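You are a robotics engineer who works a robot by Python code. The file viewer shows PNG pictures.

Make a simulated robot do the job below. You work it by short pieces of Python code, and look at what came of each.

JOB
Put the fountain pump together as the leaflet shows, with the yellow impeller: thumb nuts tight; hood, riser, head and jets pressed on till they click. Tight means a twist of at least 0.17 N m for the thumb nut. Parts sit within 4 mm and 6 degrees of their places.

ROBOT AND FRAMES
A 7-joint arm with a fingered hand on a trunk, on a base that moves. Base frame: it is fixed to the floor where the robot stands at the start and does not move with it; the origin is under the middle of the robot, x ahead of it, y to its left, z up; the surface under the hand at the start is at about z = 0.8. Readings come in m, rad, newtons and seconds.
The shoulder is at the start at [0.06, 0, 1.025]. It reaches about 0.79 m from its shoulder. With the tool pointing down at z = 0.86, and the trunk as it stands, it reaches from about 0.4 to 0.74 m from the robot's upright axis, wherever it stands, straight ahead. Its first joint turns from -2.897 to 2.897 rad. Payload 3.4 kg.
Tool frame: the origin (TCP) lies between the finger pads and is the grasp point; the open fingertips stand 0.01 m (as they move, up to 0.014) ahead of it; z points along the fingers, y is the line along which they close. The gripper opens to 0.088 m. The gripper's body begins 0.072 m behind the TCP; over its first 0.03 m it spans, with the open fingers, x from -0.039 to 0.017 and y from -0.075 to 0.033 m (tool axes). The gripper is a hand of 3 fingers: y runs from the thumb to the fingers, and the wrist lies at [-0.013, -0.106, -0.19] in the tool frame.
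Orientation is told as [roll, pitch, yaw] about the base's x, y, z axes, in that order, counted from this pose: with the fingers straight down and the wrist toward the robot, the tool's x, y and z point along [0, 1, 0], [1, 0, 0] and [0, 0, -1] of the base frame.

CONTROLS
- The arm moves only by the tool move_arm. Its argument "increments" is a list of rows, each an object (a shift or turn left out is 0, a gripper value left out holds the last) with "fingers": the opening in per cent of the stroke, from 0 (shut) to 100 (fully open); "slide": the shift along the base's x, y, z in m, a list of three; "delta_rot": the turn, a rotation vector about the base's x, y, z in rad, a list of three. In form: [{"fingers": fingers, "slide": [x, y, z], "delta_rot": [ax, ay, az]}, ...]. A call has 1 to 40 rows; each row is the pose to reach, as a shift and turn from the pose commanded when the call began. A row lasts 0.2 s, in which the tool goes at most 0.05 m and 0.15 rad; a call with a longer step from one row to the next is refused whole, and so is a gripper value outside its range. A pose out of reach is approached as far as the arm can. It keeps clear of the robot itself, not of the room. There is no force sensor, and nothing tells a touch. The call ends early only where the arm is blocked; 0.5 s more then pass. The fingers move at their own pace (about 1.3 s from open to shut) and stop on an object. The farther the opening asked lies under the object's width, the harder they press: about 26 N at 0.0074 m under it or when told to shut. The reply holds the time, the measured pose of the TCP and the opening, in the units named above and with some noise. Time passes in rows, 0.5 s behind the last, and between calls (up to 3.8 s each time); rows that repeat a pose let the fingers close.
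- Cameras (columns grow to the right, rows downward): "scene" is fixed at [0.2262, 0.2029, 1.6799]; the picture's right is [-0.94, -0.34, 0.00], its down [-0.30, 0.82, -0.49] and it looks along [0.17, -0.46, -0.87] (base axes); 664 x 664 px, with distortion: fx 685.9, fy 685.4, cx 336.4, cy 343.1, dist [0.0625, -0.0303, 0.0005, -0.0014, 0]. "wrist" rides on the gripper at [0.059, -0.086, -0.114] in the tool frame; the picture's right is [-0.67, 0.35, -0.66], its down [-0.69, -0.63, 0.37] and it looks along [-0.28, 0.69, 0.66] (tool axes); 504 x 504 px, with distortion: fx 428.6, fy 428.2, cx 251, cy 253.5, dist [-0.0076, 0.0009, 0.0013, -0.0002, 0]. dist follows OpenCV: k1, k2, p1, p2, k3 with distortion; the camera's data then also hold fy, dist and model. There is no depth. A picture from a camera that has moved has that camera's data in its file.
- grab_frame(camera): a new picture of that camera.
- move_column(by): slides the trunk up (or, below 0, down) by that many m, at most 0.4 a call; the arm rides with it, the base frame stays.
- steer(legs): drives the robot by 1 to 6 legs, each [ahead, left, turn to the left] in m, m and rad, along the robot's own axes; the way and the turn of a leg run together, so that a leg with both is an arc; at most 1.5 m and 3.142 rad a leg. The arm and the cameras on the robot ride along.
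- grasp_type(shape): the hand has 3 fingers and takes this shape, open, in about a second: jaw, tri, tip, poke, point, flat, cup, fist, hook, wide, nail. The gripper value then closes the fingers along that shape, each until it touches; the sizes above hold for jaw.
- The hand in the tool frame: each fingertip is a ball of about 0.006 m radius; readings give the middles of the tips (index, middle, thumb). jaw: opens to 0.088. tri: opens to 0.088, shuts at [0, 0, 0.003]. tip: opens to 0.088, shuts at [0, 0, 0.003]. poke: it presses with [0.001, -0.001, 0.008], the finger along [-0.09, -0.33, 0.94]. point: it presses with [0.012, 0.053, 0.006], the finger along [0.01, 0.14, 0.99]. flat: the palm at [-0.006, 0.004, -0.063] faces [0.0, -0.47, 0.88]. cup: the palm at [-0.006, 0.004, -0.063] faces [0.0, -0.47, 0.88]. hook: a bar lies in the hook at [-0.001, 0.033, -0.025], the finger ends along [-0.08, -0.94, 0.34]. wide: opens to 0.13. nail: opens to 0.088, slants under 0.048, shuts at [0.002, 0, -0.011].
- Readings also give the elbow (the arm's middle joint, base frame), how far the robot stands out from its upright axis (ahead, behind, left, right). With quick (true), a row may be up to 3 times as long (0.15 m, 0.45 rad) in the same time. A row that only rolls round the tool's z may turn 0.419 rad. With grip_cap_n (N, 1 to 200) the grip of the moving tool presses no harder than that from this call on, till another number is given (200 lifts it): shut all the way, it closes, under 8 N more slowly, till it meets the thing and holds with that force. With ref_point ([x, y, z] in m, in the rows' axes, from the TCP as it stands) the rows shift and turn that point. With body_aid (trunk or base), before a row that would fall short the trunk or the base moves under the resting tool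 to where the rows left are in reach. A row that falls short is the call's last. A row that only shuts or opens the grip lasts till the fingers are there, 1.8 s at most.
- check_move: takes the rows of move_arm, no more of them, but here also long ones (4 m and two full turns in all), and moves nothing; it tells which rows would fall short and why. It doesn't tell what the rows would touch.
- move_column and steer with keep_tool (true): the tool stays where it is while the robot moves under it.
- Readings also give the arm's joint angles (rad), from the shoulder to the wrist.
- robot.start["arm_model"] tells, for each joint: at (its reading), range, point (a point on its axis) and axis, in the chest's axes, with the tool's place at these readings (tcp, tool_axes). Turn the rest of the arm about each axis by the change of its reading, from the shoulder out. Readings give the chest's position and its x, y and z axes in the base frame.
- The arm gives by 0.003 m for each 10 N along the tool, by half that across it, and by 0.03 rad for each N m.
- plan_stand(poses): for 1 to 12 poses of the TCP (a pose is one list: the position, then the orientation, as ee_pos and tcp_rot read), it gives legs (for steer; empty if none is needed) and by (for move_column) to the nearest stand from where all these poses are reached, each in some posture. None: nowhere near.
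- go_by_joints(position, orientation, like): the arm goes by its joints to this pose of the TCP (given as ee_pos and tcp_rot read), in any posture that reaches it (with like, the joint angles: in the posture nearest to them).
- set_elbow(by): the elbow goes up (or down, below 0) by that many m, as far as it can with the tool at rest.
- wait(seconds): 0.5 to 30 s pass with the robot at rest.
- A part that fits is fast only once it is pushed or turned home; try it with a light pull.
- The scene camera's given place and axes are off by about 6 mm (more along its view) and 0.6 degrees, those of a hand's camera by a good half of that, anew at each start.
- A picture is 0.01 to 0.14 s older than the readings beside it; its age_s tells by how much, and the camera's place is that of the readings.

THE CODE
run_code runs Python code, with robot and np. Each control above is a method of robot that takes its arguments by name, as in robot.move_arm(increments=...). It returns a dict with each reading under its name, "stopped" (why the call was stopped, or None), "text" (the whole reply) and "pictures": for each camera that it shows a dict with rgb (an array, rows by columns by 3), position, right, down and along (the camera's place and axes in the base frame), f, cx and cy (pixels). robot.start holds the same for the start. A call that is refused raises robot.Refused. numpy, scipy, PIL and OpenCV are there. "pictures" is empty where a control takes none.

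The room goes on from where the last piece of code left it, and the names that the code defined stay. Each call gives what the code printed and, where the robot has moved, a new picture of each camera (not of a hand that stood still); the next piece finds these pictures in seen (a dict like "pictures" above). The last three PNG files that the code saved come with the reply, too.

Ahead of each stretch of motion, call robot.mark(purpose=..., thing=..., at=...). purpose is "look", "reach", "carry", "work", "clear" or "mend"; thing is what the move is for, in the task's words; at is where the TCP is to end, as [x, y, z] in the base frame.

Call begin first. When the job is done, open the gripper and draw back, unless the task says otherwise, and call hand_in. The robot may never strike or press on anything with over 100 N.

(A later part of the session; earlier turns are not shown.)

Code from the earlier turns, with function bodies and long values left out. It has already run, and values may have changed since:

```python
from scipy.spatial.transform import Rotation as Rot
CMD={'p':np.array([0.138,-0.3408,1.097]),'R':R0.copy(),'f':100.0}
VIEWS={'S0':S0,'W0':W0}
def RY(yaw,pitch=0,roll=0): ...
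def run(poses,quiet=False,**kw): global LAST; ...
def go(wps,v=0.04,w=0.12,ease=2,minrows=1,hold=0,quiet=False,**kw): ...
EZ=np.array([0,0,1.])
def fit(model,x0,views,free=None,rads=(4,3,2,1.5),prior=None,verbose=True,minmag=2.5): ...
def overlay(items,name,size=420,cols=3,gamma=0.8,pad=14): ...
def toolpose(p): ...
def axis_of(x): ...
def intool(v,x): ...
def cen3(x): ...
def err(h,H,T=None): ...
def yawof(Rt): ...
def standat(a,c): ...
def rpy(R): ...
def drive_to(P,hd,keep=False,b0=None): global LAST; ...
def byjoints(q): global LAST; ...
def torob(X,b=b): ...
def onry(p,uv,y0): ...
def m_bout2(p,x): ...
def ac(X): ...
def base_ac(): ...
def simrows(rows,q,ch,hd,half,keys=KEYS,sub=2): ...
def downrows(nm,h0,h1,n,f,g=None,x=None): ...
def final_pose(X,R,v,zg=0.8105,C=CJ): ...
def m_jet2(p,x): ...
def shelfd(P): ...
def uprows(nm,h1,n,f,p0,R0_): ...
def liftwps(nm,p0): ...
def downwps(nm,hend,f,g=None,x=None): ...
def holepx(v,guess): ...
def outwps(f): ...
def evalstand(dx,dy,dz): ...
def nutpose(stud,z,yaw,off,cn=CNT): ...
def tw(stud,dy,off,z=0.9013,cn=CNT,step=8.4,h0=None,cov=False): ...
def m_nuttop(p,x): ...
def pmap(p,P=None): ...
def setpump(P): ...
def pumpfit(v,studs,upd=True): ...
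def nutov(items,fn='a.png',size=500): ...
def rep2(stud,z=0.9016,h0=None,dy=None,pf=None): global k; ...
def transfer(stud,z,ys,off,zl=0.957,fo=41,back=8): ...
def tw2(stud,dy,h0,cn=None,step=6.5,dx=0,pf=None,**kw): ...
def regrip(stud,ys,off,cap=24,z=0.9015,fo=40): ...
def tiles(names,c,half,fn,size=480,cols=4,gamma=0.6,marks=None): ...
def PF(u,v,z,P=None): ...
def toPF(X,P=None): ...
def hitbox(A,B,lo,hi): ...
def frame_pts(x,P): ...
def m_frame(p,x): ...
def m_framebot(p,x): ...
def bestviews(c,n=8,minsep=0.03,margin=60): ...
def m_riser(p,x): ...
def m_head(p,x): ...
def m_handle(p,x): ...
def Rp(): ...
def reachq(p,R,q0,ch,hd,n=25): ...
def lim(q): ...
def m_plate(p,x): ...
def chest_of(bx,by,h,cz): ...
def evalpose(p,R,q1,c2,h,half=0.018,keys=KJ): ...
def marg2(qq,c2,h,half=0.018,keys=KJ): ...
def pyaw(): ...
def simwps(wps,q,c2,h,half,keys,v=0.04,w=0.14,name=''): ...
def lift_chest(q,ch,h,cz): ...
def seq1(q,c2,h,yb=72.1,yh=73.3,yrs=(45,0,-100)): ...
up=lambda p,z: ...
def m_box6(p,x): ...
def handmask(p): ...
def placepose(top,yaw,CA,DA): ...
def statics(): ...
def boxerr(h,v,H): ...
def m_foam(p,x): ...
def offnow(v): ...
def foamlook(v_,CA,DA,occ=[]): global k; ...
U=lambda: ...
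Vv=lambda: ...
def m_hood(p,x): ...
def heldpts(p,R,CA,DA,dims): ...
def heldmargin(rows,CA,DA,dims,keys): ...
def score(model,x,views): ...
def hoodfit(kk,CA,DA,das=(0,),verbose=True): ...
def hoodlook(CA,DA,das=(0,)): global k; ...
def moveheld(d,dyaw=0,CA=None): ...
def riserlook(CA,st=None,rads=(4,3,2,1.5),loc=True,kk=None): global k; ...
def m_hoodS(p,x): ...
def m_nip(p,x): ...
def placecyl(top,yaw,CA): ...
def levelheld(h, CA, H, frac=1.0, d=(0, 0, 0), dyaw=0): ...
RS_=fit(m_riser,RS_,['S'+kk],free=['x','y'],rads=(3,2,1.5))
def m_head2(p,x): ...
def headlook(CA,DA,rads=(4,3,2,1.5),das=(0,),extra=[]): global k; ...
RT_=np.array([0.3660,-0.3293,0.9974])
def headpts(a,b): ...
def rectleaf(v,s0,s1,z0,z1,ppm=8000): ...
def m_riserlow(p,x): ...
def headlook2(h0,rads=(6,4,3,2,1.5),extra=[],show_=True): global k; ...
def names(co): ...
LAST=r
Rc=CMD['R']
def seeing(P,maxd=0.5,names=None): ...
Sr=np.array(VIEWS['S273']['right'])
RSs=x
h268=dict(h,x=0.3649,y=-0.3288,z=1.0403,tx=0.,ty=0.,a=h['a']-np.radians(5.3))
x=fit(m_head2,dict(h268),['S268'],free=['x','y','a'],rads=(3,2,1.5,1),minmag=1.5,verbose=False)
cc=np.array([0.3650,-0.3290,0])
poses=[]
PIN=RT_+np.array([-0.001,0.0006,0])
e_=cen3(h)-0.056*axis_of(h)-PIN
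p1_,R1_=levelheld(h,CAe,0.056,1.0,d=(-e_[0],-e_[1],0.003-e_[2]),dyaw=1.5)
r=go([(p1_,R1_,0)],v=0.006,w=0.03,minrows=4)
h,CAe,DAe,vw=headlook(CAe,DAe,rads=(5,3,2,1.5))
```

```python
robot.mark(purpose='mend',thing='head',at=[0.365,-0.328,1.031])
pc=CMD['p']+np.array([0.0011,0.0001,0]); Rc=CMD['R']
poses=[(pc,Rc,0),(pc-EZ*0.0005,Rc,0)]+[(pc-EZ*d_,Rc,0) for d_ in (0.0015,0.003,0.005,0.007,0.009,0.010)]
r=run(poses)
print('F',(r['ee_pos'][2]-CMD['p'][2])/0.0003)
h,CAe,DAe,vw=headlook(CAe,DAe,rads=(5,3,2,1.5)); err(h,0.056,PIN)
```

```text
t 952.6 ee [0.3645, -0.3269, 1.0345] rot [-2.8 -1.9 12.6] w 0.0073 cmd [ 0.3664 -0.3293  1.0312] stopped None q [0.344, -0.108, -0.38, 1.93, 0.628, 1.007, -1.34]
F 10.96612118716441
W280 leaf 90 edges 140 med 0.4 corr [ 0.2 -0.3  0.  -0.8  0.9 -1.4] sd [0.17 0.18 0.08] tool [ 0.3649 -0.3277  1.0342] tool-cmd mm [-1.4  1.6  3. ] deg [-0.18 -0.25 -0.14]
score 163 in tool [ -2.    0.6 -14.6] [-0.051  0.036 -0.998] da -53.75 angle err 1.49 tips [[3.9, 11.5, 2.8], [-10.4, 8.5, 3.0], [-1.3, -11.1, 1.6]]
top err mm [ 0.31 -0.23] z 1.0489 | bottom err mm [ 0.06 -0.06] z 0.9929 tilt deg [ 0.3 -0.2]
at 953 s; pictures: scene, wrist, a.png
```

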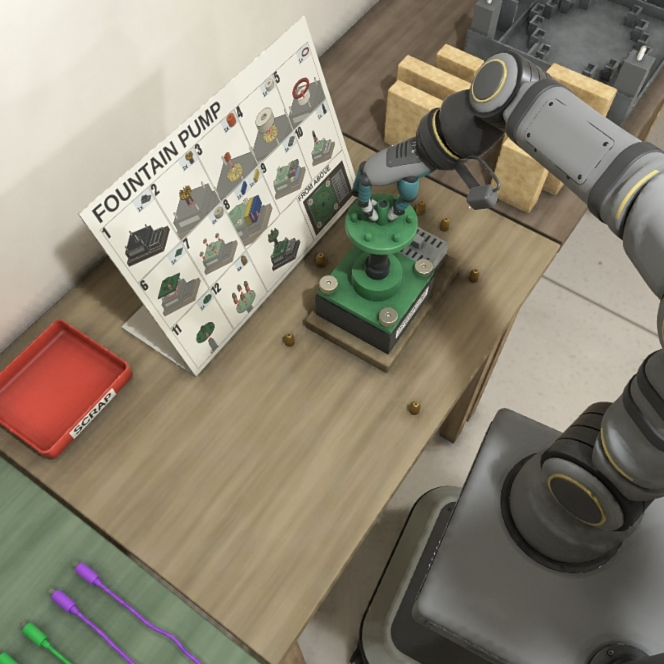

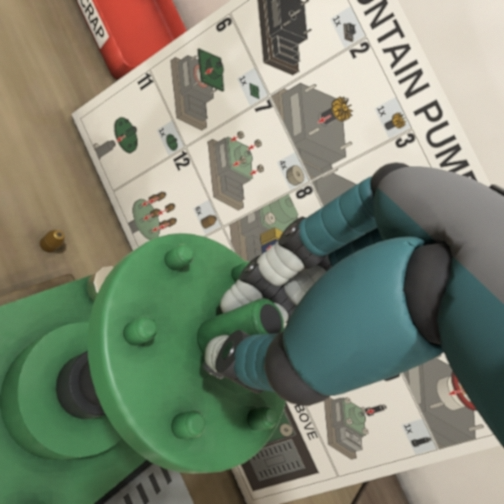

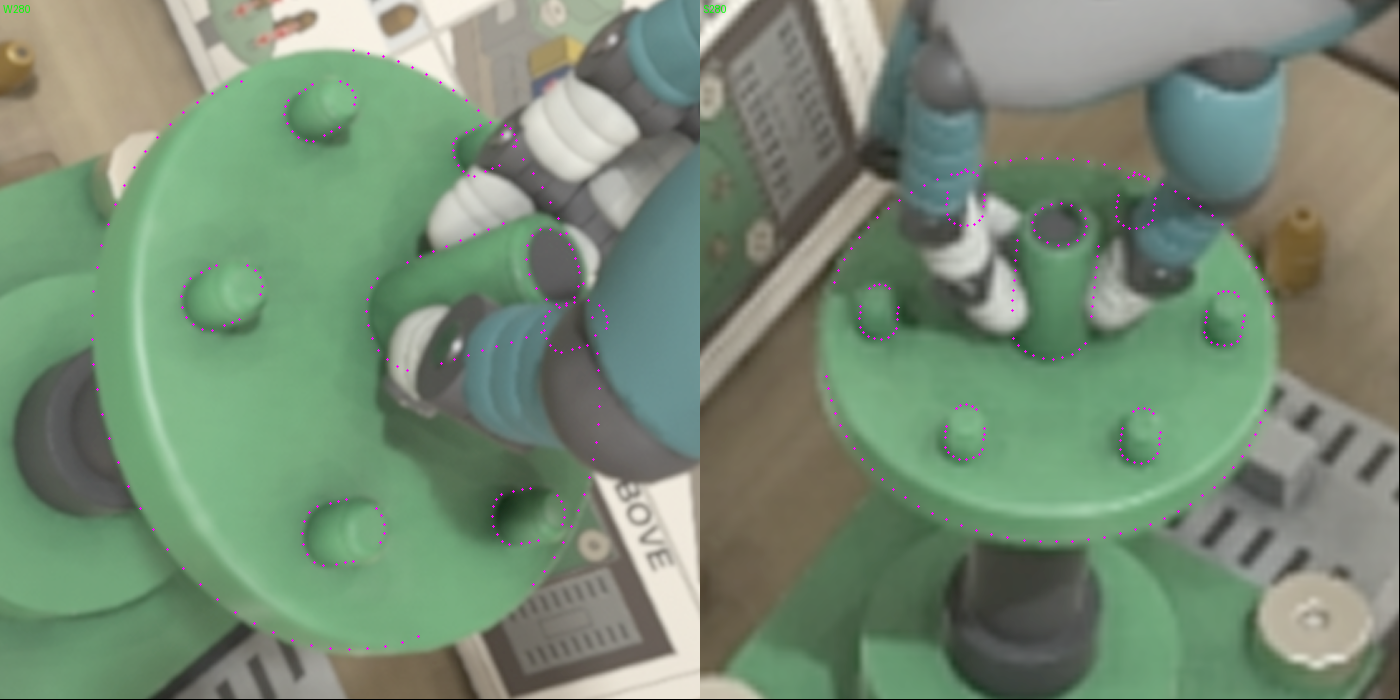

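```python
robot.mark(purpose='mend',thing='head',at=[0.365,-0.328,1.033])
def twisthead(dyaw,dz=0,n=3):
    bt=CAe[0]-CAe[1]*0.02; b=CMD['p']+CMD['R']@bt; poses=[]
    for i in range(1,n+1):
        Rr=Rot.from_rotvec(EZ*np.radians(dyaw)*i/n).as_matrix()@CMD['R']; poses.append((b+EZ*dz*min(1,2*i/n)-Rr@bt,Rr,0))
    return poses
r=run(twisthead(10,0.0015))
print('F',(r['ee_pos'][2]-CMD['p'][2])/0.0003)
h,CAe,DAe,vw=headlook(CAe,DAe,rads=(5,3,2,1.5),das=(-8,-4,0,4)); err(h,0.056,PIN)
```

```text
t 953.6 ee [0.3648, -0.3268, 1.0344] rot [-2.6 -1.8 22.7] w 0.0072 cmd [ 0.3661 -0.3294  1.0327] stopped None q [0.349, -0.03, -0.415, 1.854, 0.689, 1.152, -1.527]
F 5.632787853830924
W281 leaf 90 edges 130 med 0.35 corr [ 0.3 -0.4  0.6  0.9 -0.8 -3. ] sd [0.18 0.16 0.08] tool [ 0.3654 -0.3277  1.034 ] tool-cmd mm [-0.7  1.6  1.2] deg [ 0.12 -0.21 -0.21]
score 148 in tool [ -1.7   0.9 -14.1] [-0.043  0.054 -0.998] da -58.58 angle err 6.58 tips [[3.9, 11.5, 2.8], [-10.4, 8.5, 3.0], [0.5, -11.6, 2.2]]
top err mm [1.25 0.2 ] z 1.0482 | bottom err mm [ 0.16 -0.27] z 0.9922 tilt deg [1.1 0.5]
at 954 s; pictures: scene, wrist, a.png
```

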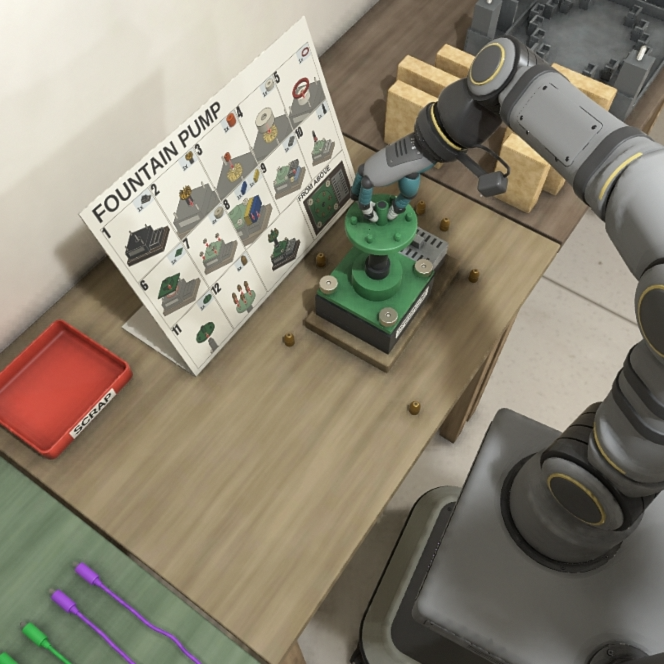

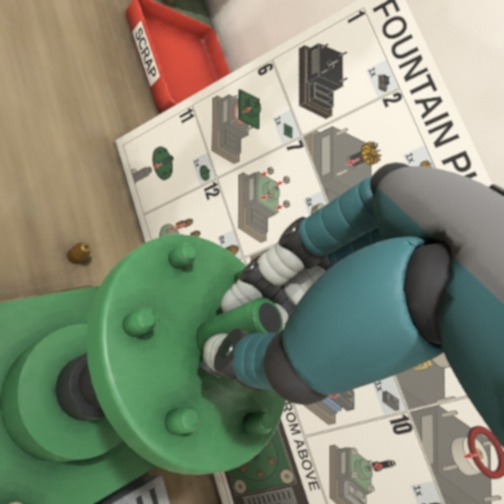

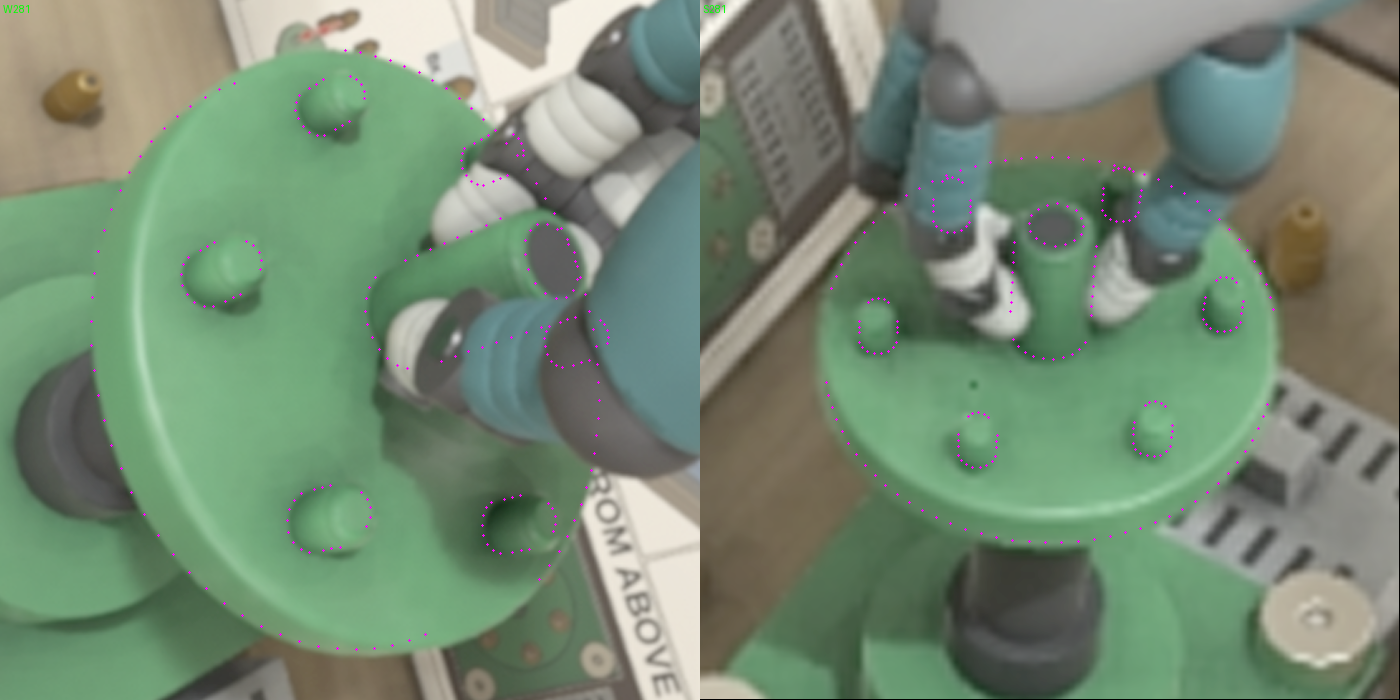

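```python
r=run(twisthead(12,0.0))
print('F',(r['ee_pos'][2]-CMD['p'][2])/0.0003)
h,CAe,DAe,vw=headlook(CAe,DAe,rads=(5,3,2,1.5),das=(-10,-5,0,5)); err(h,0.056,PIN)
```

```text
t 954.5 ee [0.3646, -0.3276, 1.0323] rot [-2.6 -1.9 34.8] w 0.0077 cmd [ 0.366  -0.3295  1.0327] stopped None q [0.368, 0.065, -0.431, 1.759, 0.73, 1.314, -1.721]
F -1.3672121461690465
W282 leaf 90 edges 76 med 0.34 corr [ 0.6 -0.2  0.9  2.9 -1.2 -2.3] sd [0.17 0.13 0.07] tool [ 0.3652 -0.3288  1.0328] tool-cmd mm [-0.7  0.6  0.1] deg [ 0.06 -0.22 -0.39]
score 149 in tool [ -1.8   1.1 -14.2] [-0.058  0.047 -0.997] da -57.51 angle err 19.47 tips [[5.9, 8.9, 3.1], [-10.4, 8.5, 3.0], [-0.4, -10.1, 2.2]]
top err mm [ 1.41 -0.73] z 1.0471 | bottom err mm [ 0.31 -0.59] z 0.9911 tilt deg [ 1.1 -0.1]
at 955 s; pictures: scene, wrist, a.png
```

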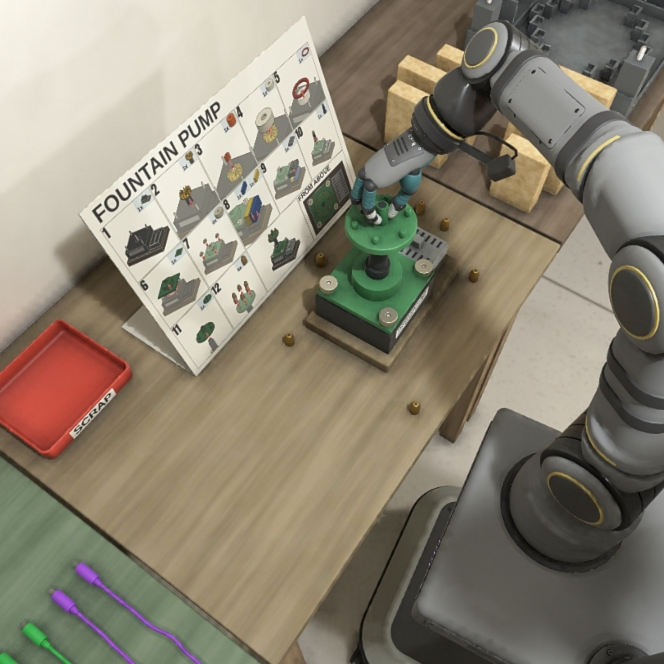

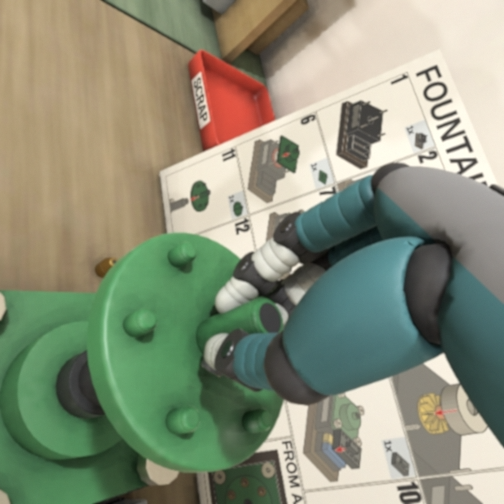

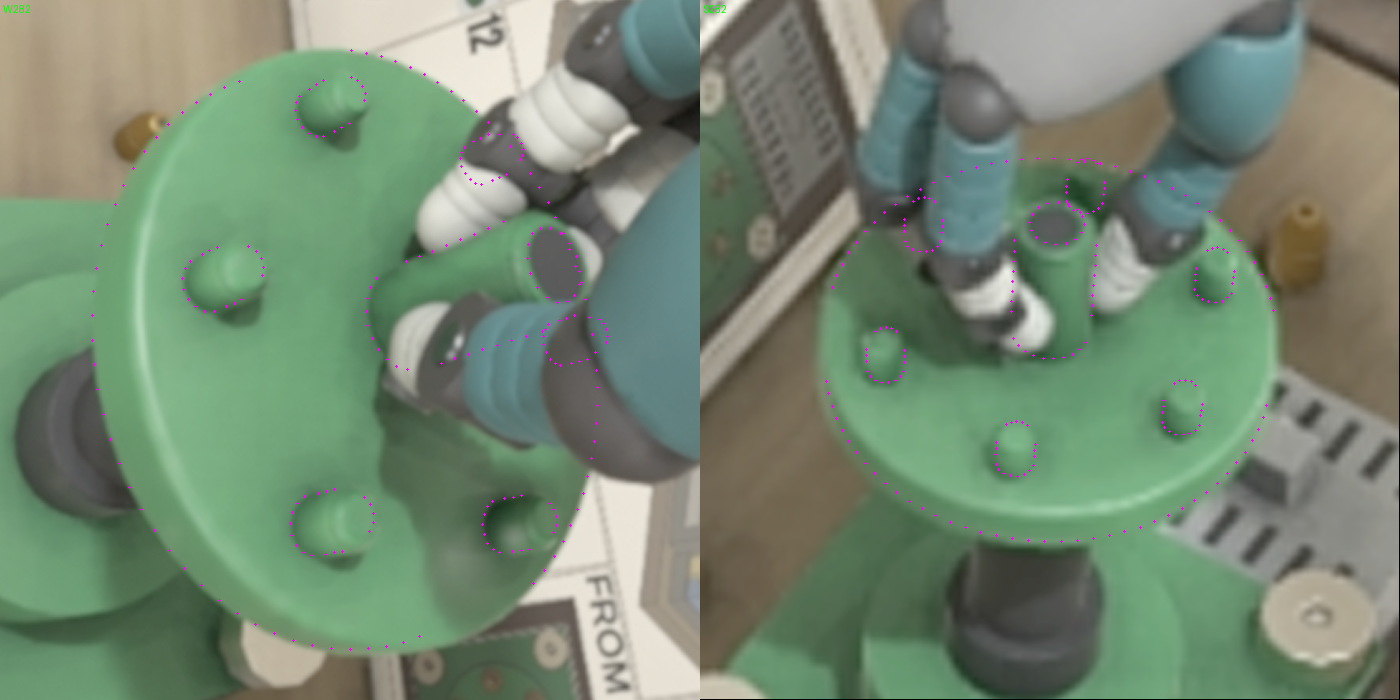

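```python
pc=CMD['p'].copy(); Rc=CMD['R']
r=run([(pc-EZ*0.0015,Rc,0),(pc-EZ*0.003,Rc,0)])
print('F',(r['ee_pos'][2]-CMD['p'][2])/0.0003)
h,CAe,DAe,vw=headlook(CAe,DAe,rads=(5,3,2,1.5),das=(-4,0,4)); err(h,0.056,PIN)
```

```text
t 955.3 ee [0.3635, -0.3275, 1.0322] rot [-2.6 -1.9 34.7] w 0.0077 cmd [ 0.366  -0.3295  1.0297] stopped None q [0.368, 0.066, -0.431, 1.759, 0.733, 1.314, -1.724]
F 8.299454520497296
W283 leaf 89 edges 73 med 0.34 corr [ 0.5  1.   0.5 -1.3  0.9  0.2] sd [0.18 0.13 0.07] tool [ 0.3653 -0.3286  1.0323] tool-cmd mm [-0.7  0.9  2.6] deg [ 0.03 -0.27 -0.01]
score 150 in tool [ -2.    1.3 -14.6] [-0.063  0.054 -0.997] da -56.37 angle err 20.99 tips [[5.9, 8.9, 3.1], [-10.4, 8.5, 3.0], [-0.4, -10.1, 2.2]]
top err mm [ 1.73 -0.58] z 1.047 | bottom err mm [ 0.2  -0.43] z 0.991 tilt deg [ 1.6 -0.2]
at 955 s; pictures: scene, wrist, a.png
```

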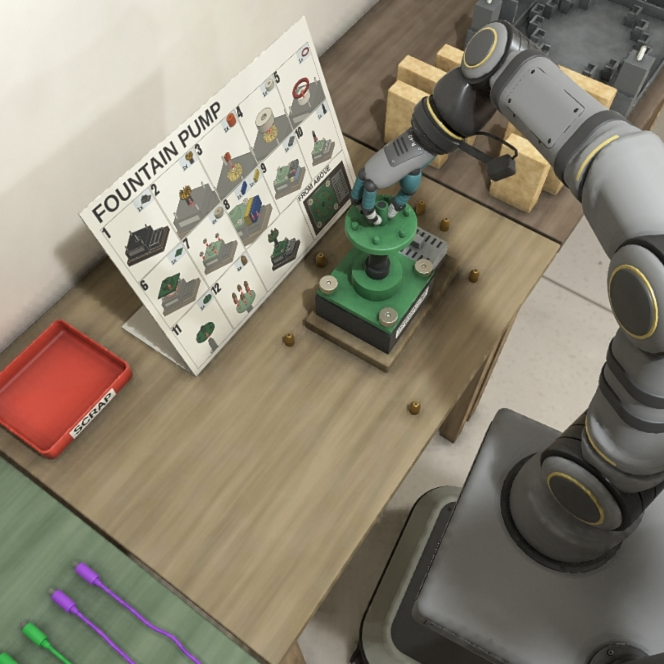

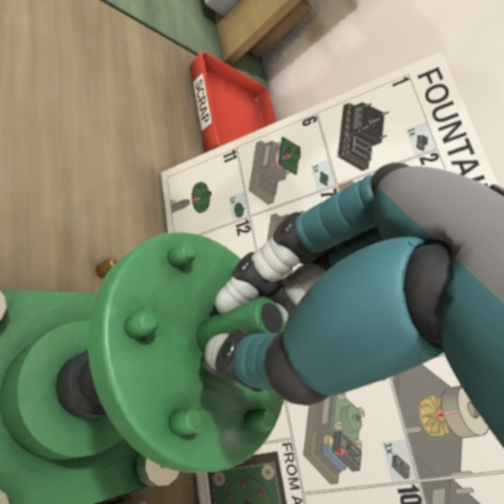

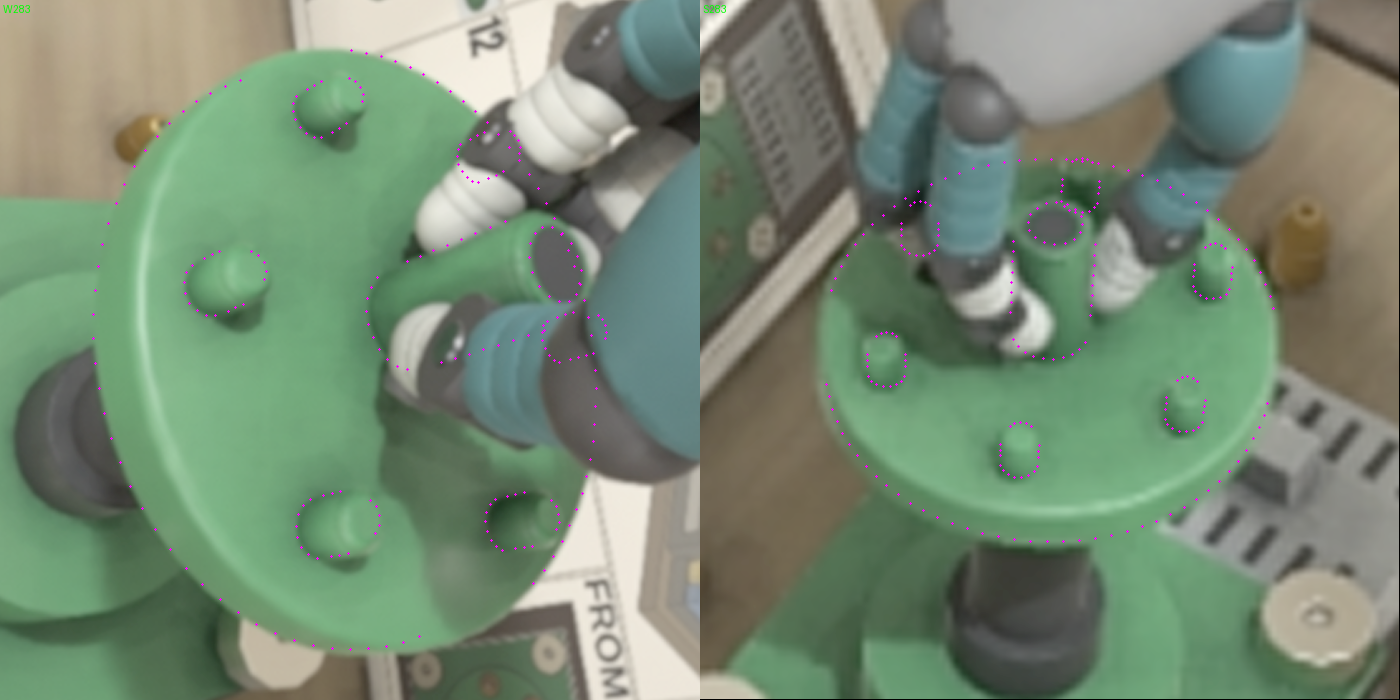

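```python
print(CMD['p'], LAST['t'])
robot.mark(purpose='mend',thing='head',at=[0.365,-0.328,1.033])
def stepprobe(dyaw,upz=0.004,dn=0.003):
    global h,CAe,DAe,vw
    poses=twisthead(dyaw,upz); pe,Re,_=poses[-1]
    poses+=[(pe-EZ*dn,Re,0)]
    r=run(poses,quiet=True); print('hand yaw',round(np.degrees(r['tcp_rot'][2]),1),'q',r['joint angles'],'F',round((r['ee_pos'][2]-CMD['p'][2])/0.0003,1))
    h,CAe,DAe,vw=headlook(CAe,DAe,rads=(5,3,2,1.5),das=(-8,-4,0,4)); err(h,0.056,PIN)
stepprobe(10,0.004,0.003)
```

```text
[ 0.366  -0.3295  1.0297] 955.3
hand yaw 44.9 q [0.389, 0.147, -0.426, 1.667, 0.738, 1.449, -1.862] F 7.3
W284 leaf 22 edges 45 med 0.25 corr [ 0.4  0.3  1.1 -1.   0.9 -1.3] sd [0.22 0.15 0.1 ] tool [ 0.3653 -0.3288  1.0328] tool-cmd mm [-0.5  0.8  2.1] deg [-0.23 -0.11  0.08]
score 150 in tool [ -2.2   1.4 -14.4] [-0.073  0.052 -0.996] da -56.7 angle err -29.25 tips [[5.9, 8.9, 3.1], [-10.4, 8.5, 3.0], [-0.4, -10.1, 2.2]]
top err mm [ 2.12 -0.56] z 1.0473 | bottom err mm [ 0.11 -0.51] z 0.9914 tilt deg [ 2.1 -0. ]
at 956 s; pictures: scene, wrist, a.png
```

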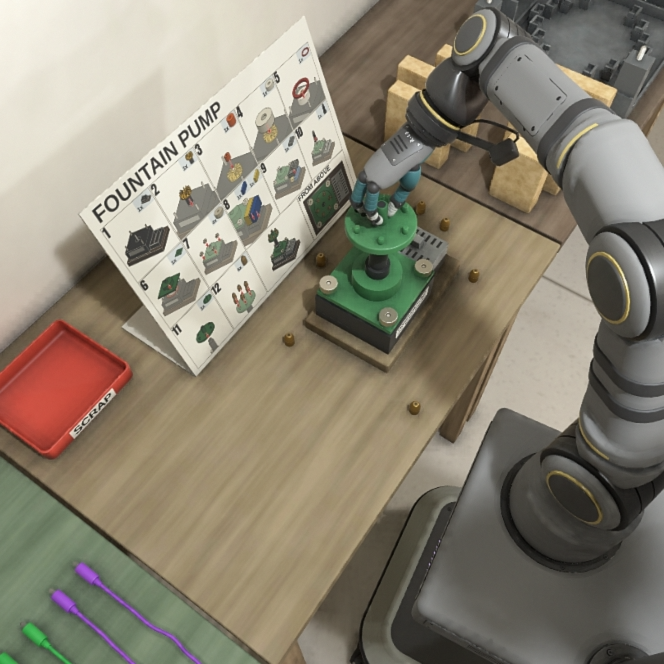

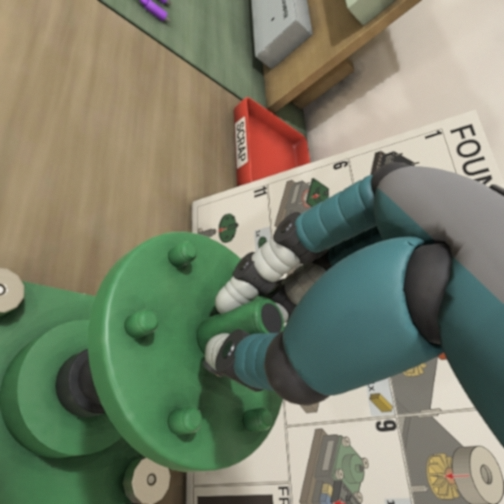

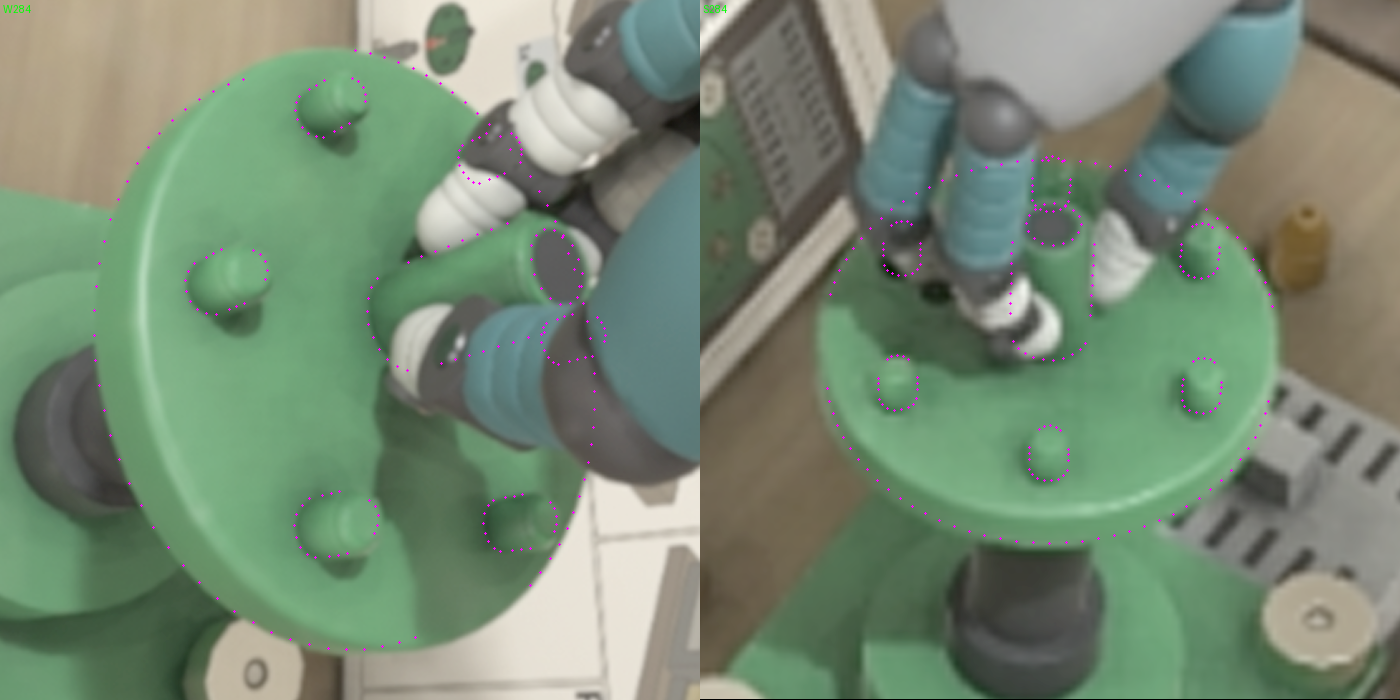

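```python
for i_ in range(2):
    stepprobe(10,0.0035,0.0035)
    if (LAST['ee_pos'][2]-CMD['p'][2])<0.0009 : print('free?'); break
```

```text
hand yaw 55.1 q [0.414, 0.223, -0.412, 1.578, 0.737, 1.574, -1.993] F 6.3
W285 leaf 15 edges 76 med 0.32 corr [ 0.9  0.4  0.5 -0.7 -0.6 -0.3] sd [0.24 0.18 0.13] tool [ 0.3648 -0.3291  1.0326] tool-cmd mm [-1.   0.7  1.8] deg [-0.14 -0.12  0.21]
score 137 in tool [ -1.4   1.3 -14.4] [-0.054  0.039 -0.998] da -58.92 angle err -21.35 tips [[5.9, 8.9, 3.1], [-9.4, 9.3, 3.6], [1.2, -9.9, 2.6]]
top err mm [ 0.94 -0.19] z 1.047 | bottom err mm [ 0.21 -0.45] z 0.991 tilt deg [0.7 0.3]
hand yaw 64.9 q [0.436, 0.297, -0.389, 1.487, 0.721, 1.689, -2.114] F 8.3
W286 leaf 18 edges 39 med 0.24 corr [-0.2 -0.1  0.7  0.   0.2 -1.6] sd [0.26 0.2  0.14] tool [ 0.3643 -0.329   1.0321] tool-cmd mm [-1.6  0.9  1.4] deg [ 0.08 -0.19 -0.1 ]
score 144 in tool [ -1.    1.4 -14.5] [-0.029  0.045 -0.999] da -60.12 angle err -12.85 tips [[6.8, 9.6, 2.9], [-9.4, 9.3, 3.6], [1.2, -9.9, 2.6]]
top err mm [-0.05  0.38] z 1.0466 | bottom err mm [ 0.45 -0.73] z 0.9906 tilt deg [-0.5  1.1]
at 959 s; pictures: scene, wrist, a.png
```

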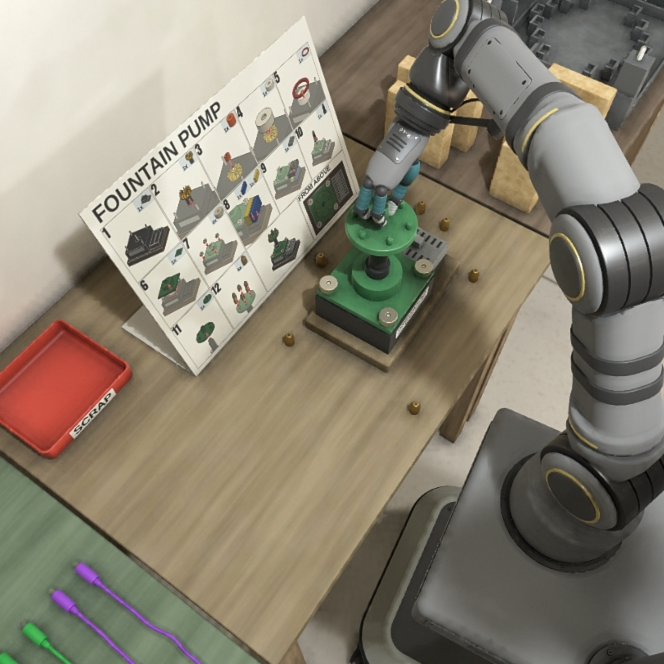

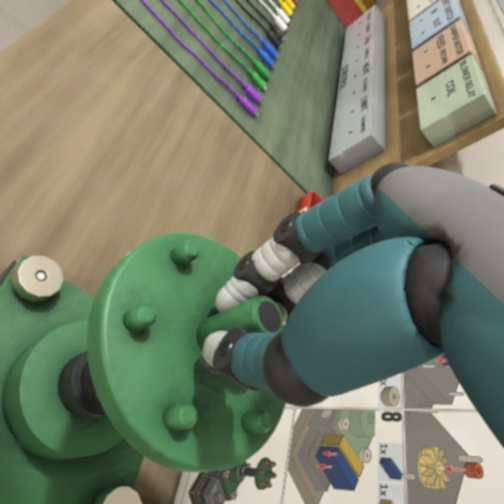

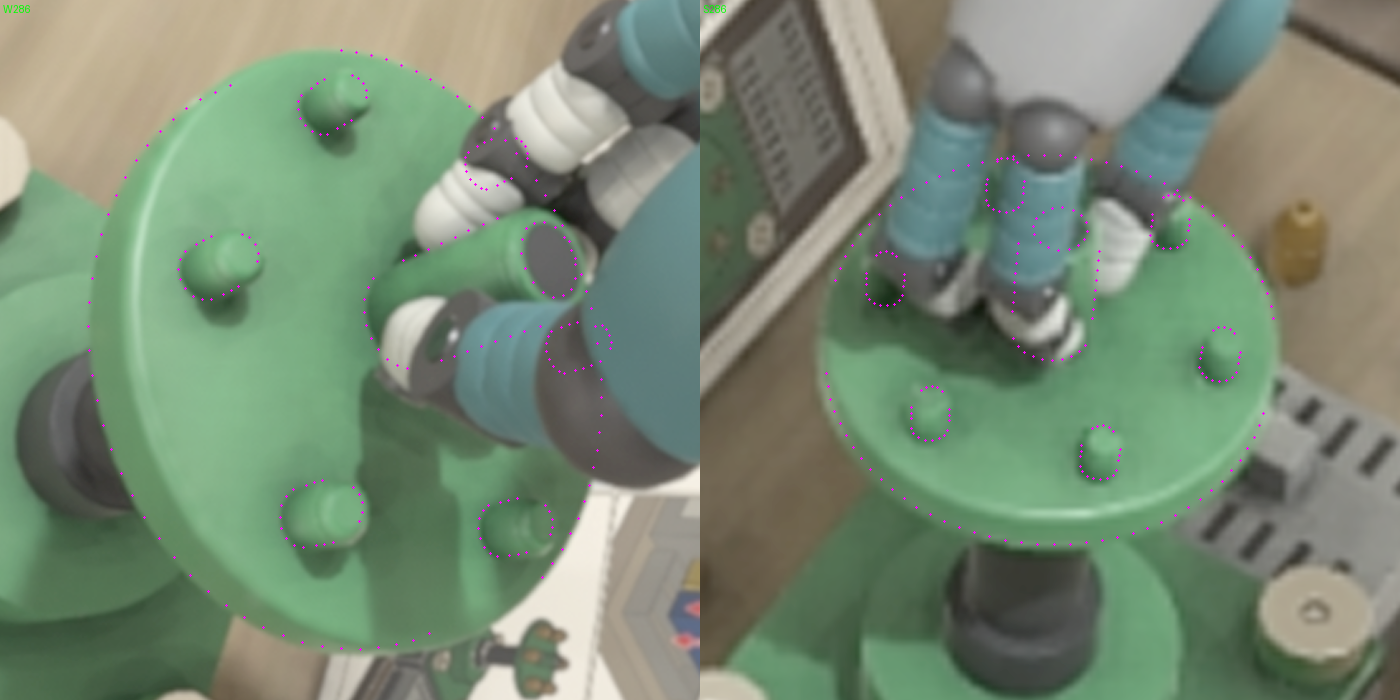

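```python
robot.mark(purpose='mend',thing='head',at=[0.365,-0.328,1.018])
poses=twisthead(9.5,0.0005); r=run(poses,quiet=True)
def discpose(yaw,z,off=(0,0)):
    Rr=RY(yaw); c_=np.array([0.3650+off[0],-0.3287+off[1],z]); return c_-Rr@np.array([-0.001,0.0,0]),Rr
OFFD=(0.0015,-0.001)
poses=[]
p_,R_=discpose(74.5,1.032,OFFD); poses+=[(p_,R_,28),(p_,R_,28)]
for z in [1.029,1.025,1.021,1.017,1.013,1.009,1.006,1.005,1.005]:
    p_,R_=discpose(74.5,z,OFFD); poses.append((p_,R_,28))
r=run(poses,grip_cap_n=200)
print('F',(r['ee_pos'][2]-CMD['p'][2])/0.0003, r['fingertips'])
h=dict(h,z=1.042,a=h['a']+np.radians(9)); h,vw=headlook2(h)
```

```text
t 962.4 ee [0.3635, -0.3261, 1.0192] rot [-0.5  0.4 74.6] w 0.0264 cmd [ 0.3655 -0.3294  1.005 ] stopped None q [0.429, 0.38, -0.358, 1.407, 0.648, 1.761, -2.208]
F 47.333333333334046 [[0.005, 0.0166, 0.0014], [-0.0091, 0.015, 0.0024], [-0.0001, -0.0188, 0.0028]]
W287 leaf 19 edges 56 med 0.42 corr [-0.2  1.1  0.7  0.1  0.8  0.9] sd [0.25 0.21 0.14] tool [ 0.364  -0.3275  1.0184] tool-cmd mm [-1.5  1.9 13.4] deg [-0.64 -0.4   0.16]
score 128 in tool [ -1.2  -1.7 -21.9] angle err -7.3
top err mm [-1.42  0.05] z 1.0404 | bottom err mm [-0.63 -0.36] z 0.9844 tilt deg [-0.8  0.4]
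at 962 s; pictures: scene, wrist, a.png
```

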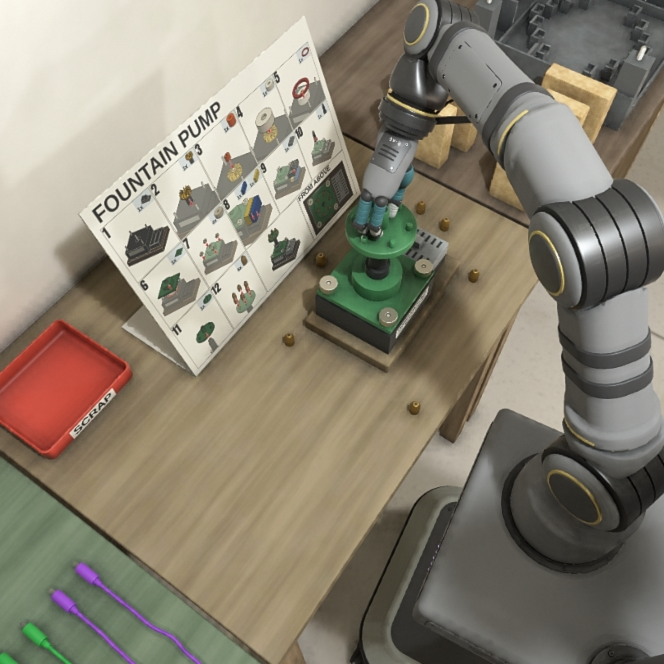

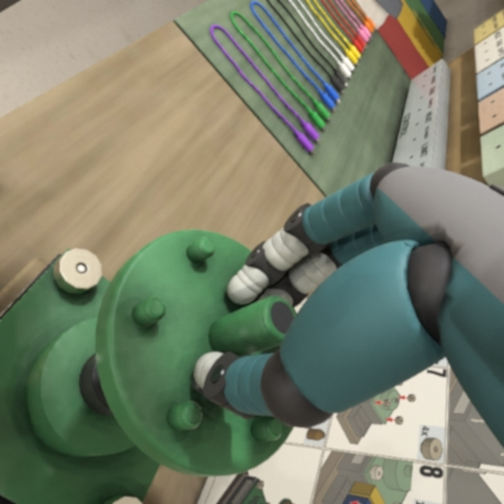

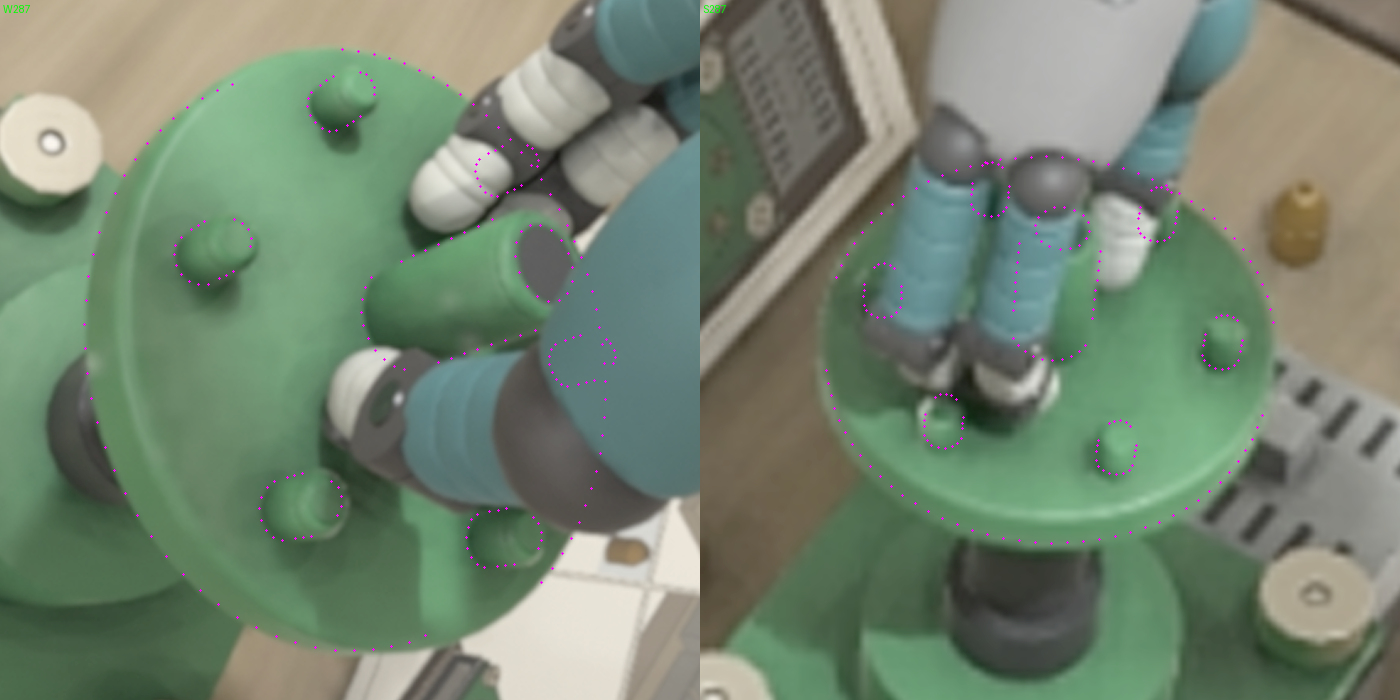

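```python
YH=74.5
def discturn(dyaw,z=1.006,n=3,show_=True):
    global h,vw,YH
    poses=[]
    for i in range(1,n+1):
        p_,R_=discpose(YH+dyaw*i/n,z,OFFD); poses.append((p_,R_,28))
    YH+=dyaw
    r=run(poses,quiet=True); print('hand yaw',round(np.degrees(r['tcp_rot'][2]),1),'F',round((r['ee_pos'][2]-CMD['p'][2])/0.0003,1),np.round(1000*np.array(r['fingertips']),1).tolist())
    a0=h['a']; h,vw=headlook2(dict(h,a=a0+np.radians(dyaw*0.6),z=1.042),show_=show_); print('head turned',round(np.degrees(h['a']-a0),1))
    return np.degrees(h['a']-a0)
discturn(-9)
```

```text
hand yaw 65.8 F 41.7 [[4.4, 16.3, 1.8], [-9.0, 16.1, 2.4], [-3.0, -17.2, 1.3]]
W288 leaf 17 edges 40 med 0.3 corr [-0.1  0.8  0.  -0.1  0.6  0.4] sd [0.25 0.21 0.14] tool [ 0.3634 -0.3278  1.0188] tool-cmd mm [-2.2  1.5 12.8] deg [-0.23 -0.4   0.33]
score 135 in tool [ -2.3  -0.5 -21.4] angle err -7.87
top err mm [-0.86  0.25] z 1.0403 | bottom err mm [-0.4  -0.23] z 0.9843 tilt deg [-0.5  0.5]
head turned -0.6
at 964 s; pictures: scene, wrist, a.png
```

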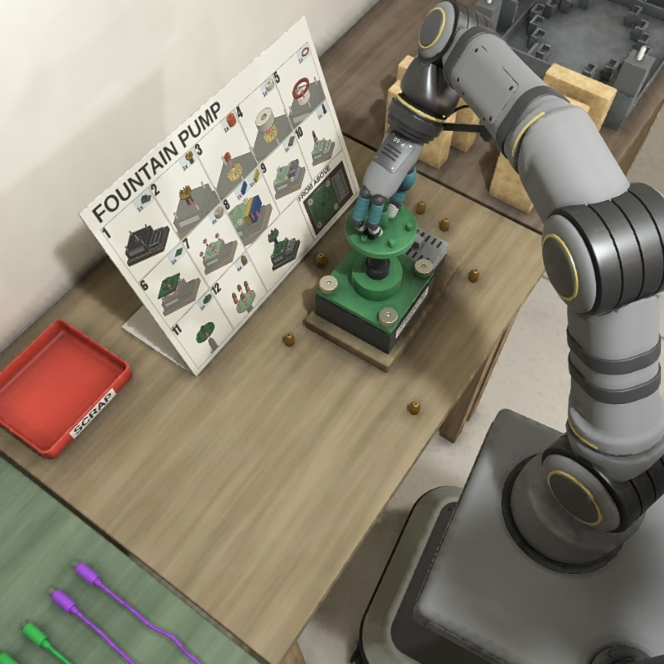

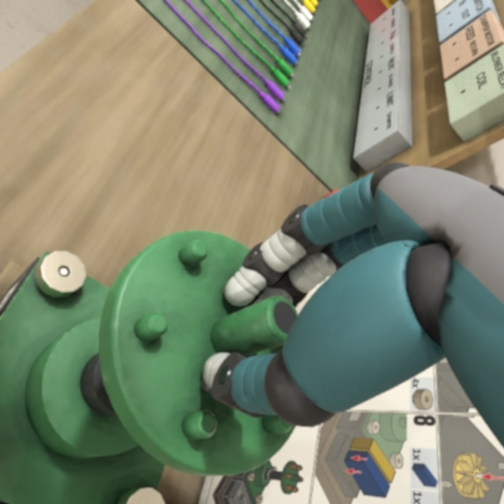

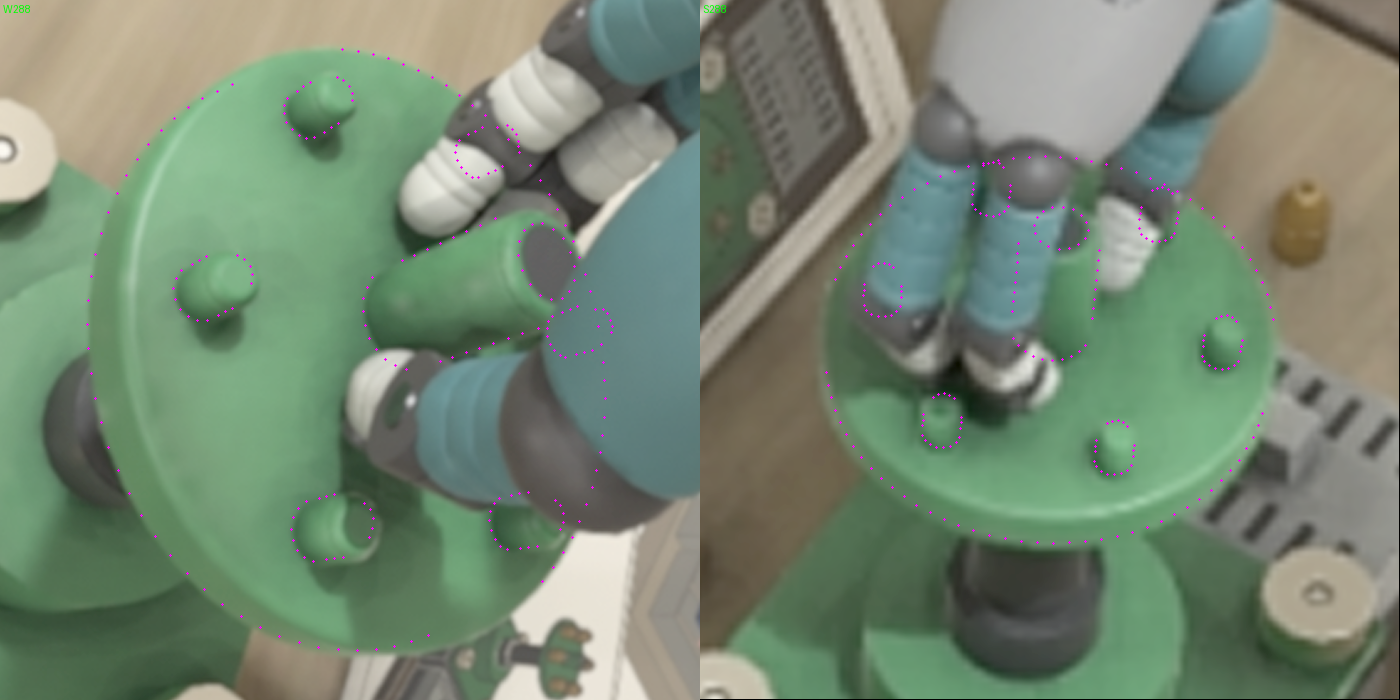

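```python
discturn(-9)
```

```text
hand yaw 57.0 F 42.7 [[5.9, 14.2, 2.9], [-9.0, 16.1, 2.4], [-5.0, -17.0, 0.9]]
W289 leaf 16 edges 73 med 0.52 corr [-0.1 -0.6  1.  -3.5  1.8  5.2] sd [0.25 0.22 0.15] tool [ 0.3631 -0.326   1.0186] tool-cmd mm [-2.5  3.2 12.6] deg [-0.09 -0.51  0.91]
score 156 in tool [ -3.2  -0.9 -21.7] angle err -10.31
top err mm [-0.84  0.9 ] z 1.0403 | bottom err mm [-0.94  0.55] z 0.9843 tilt deg [0.1 0.4]
head turned -2.4
at 965 s; pictures: scene, wrist, a.png
```

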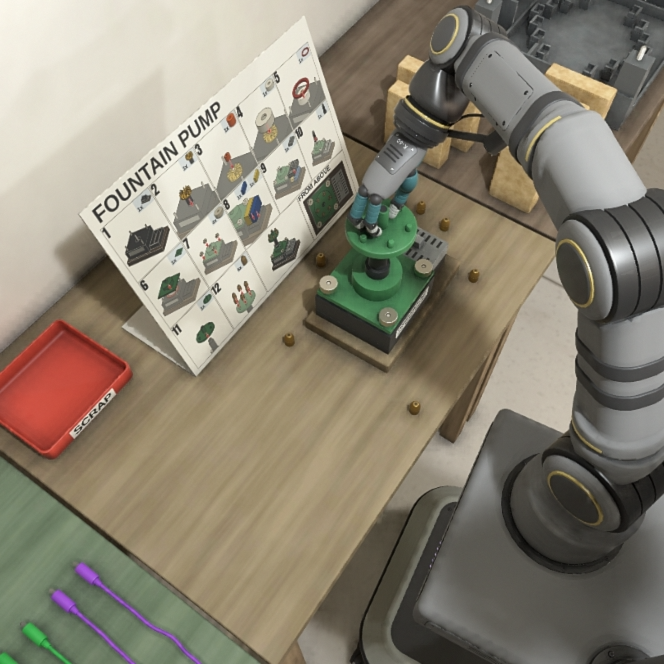

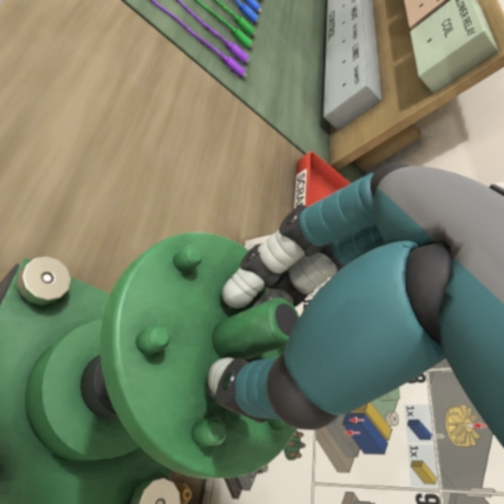

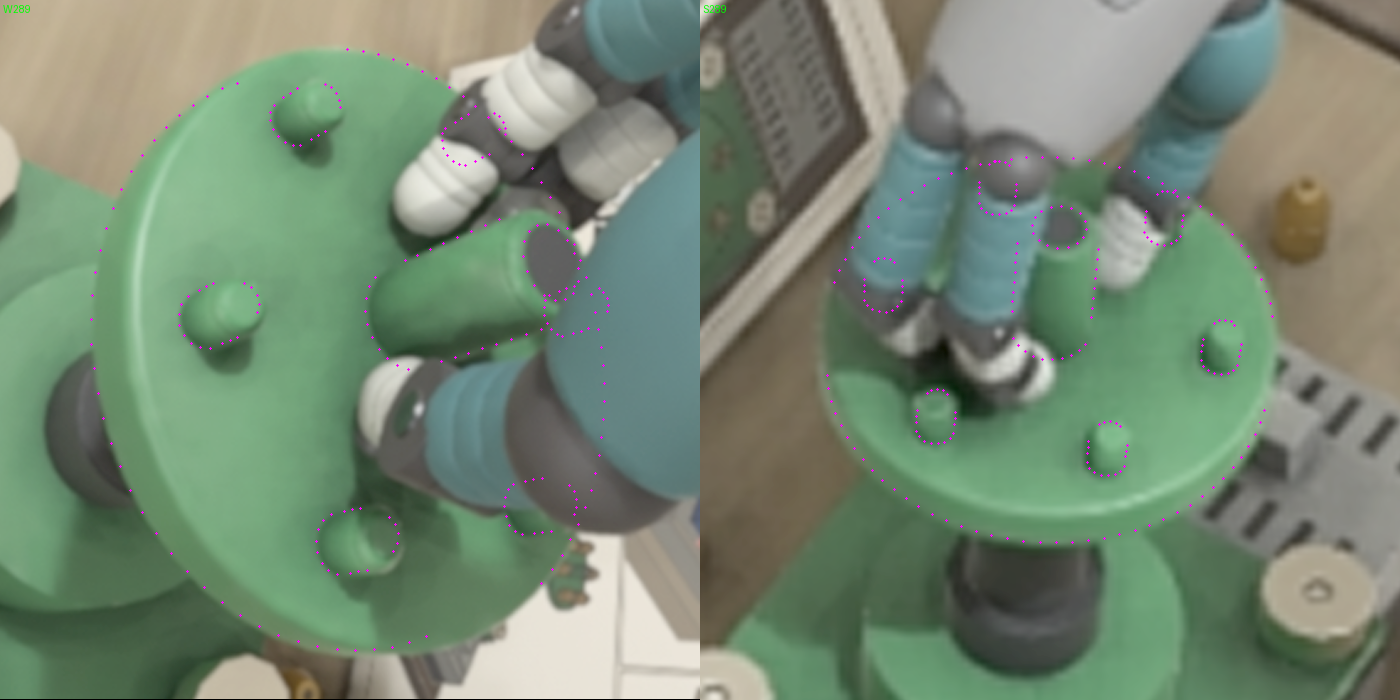

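```python
discturn(-8)
```

```text
hand yaw 48.9 F 42.7 [[5.4, 14.0, 2.1], [-8.7, 17.1, 2.9], [-6.3, -16.4, 1.6]]
W290 leaf 15 edges 41 med 0.4 corr [ 0.4  0.1  1.1 -2.4  1.6  3.2] sd [0.25 0.21 0.14] tool [ 0.3633 -0.3269  1.0182] tool-cmd mm [-2.4  2.1 12.2] deg [-0.28 -0.45  0.61]
score 166 in tool [ -2.9  -0.4 -21.6] angle err -14.04
top err mm [-0.93  0.3 ] z 1.0398 | bottom err mm [-0.82  0.24] z 0.9838 tilt deg [-0.1  0.1]
head turned -3.7
at 966 s; pictures: scene, wrist, a.png
```

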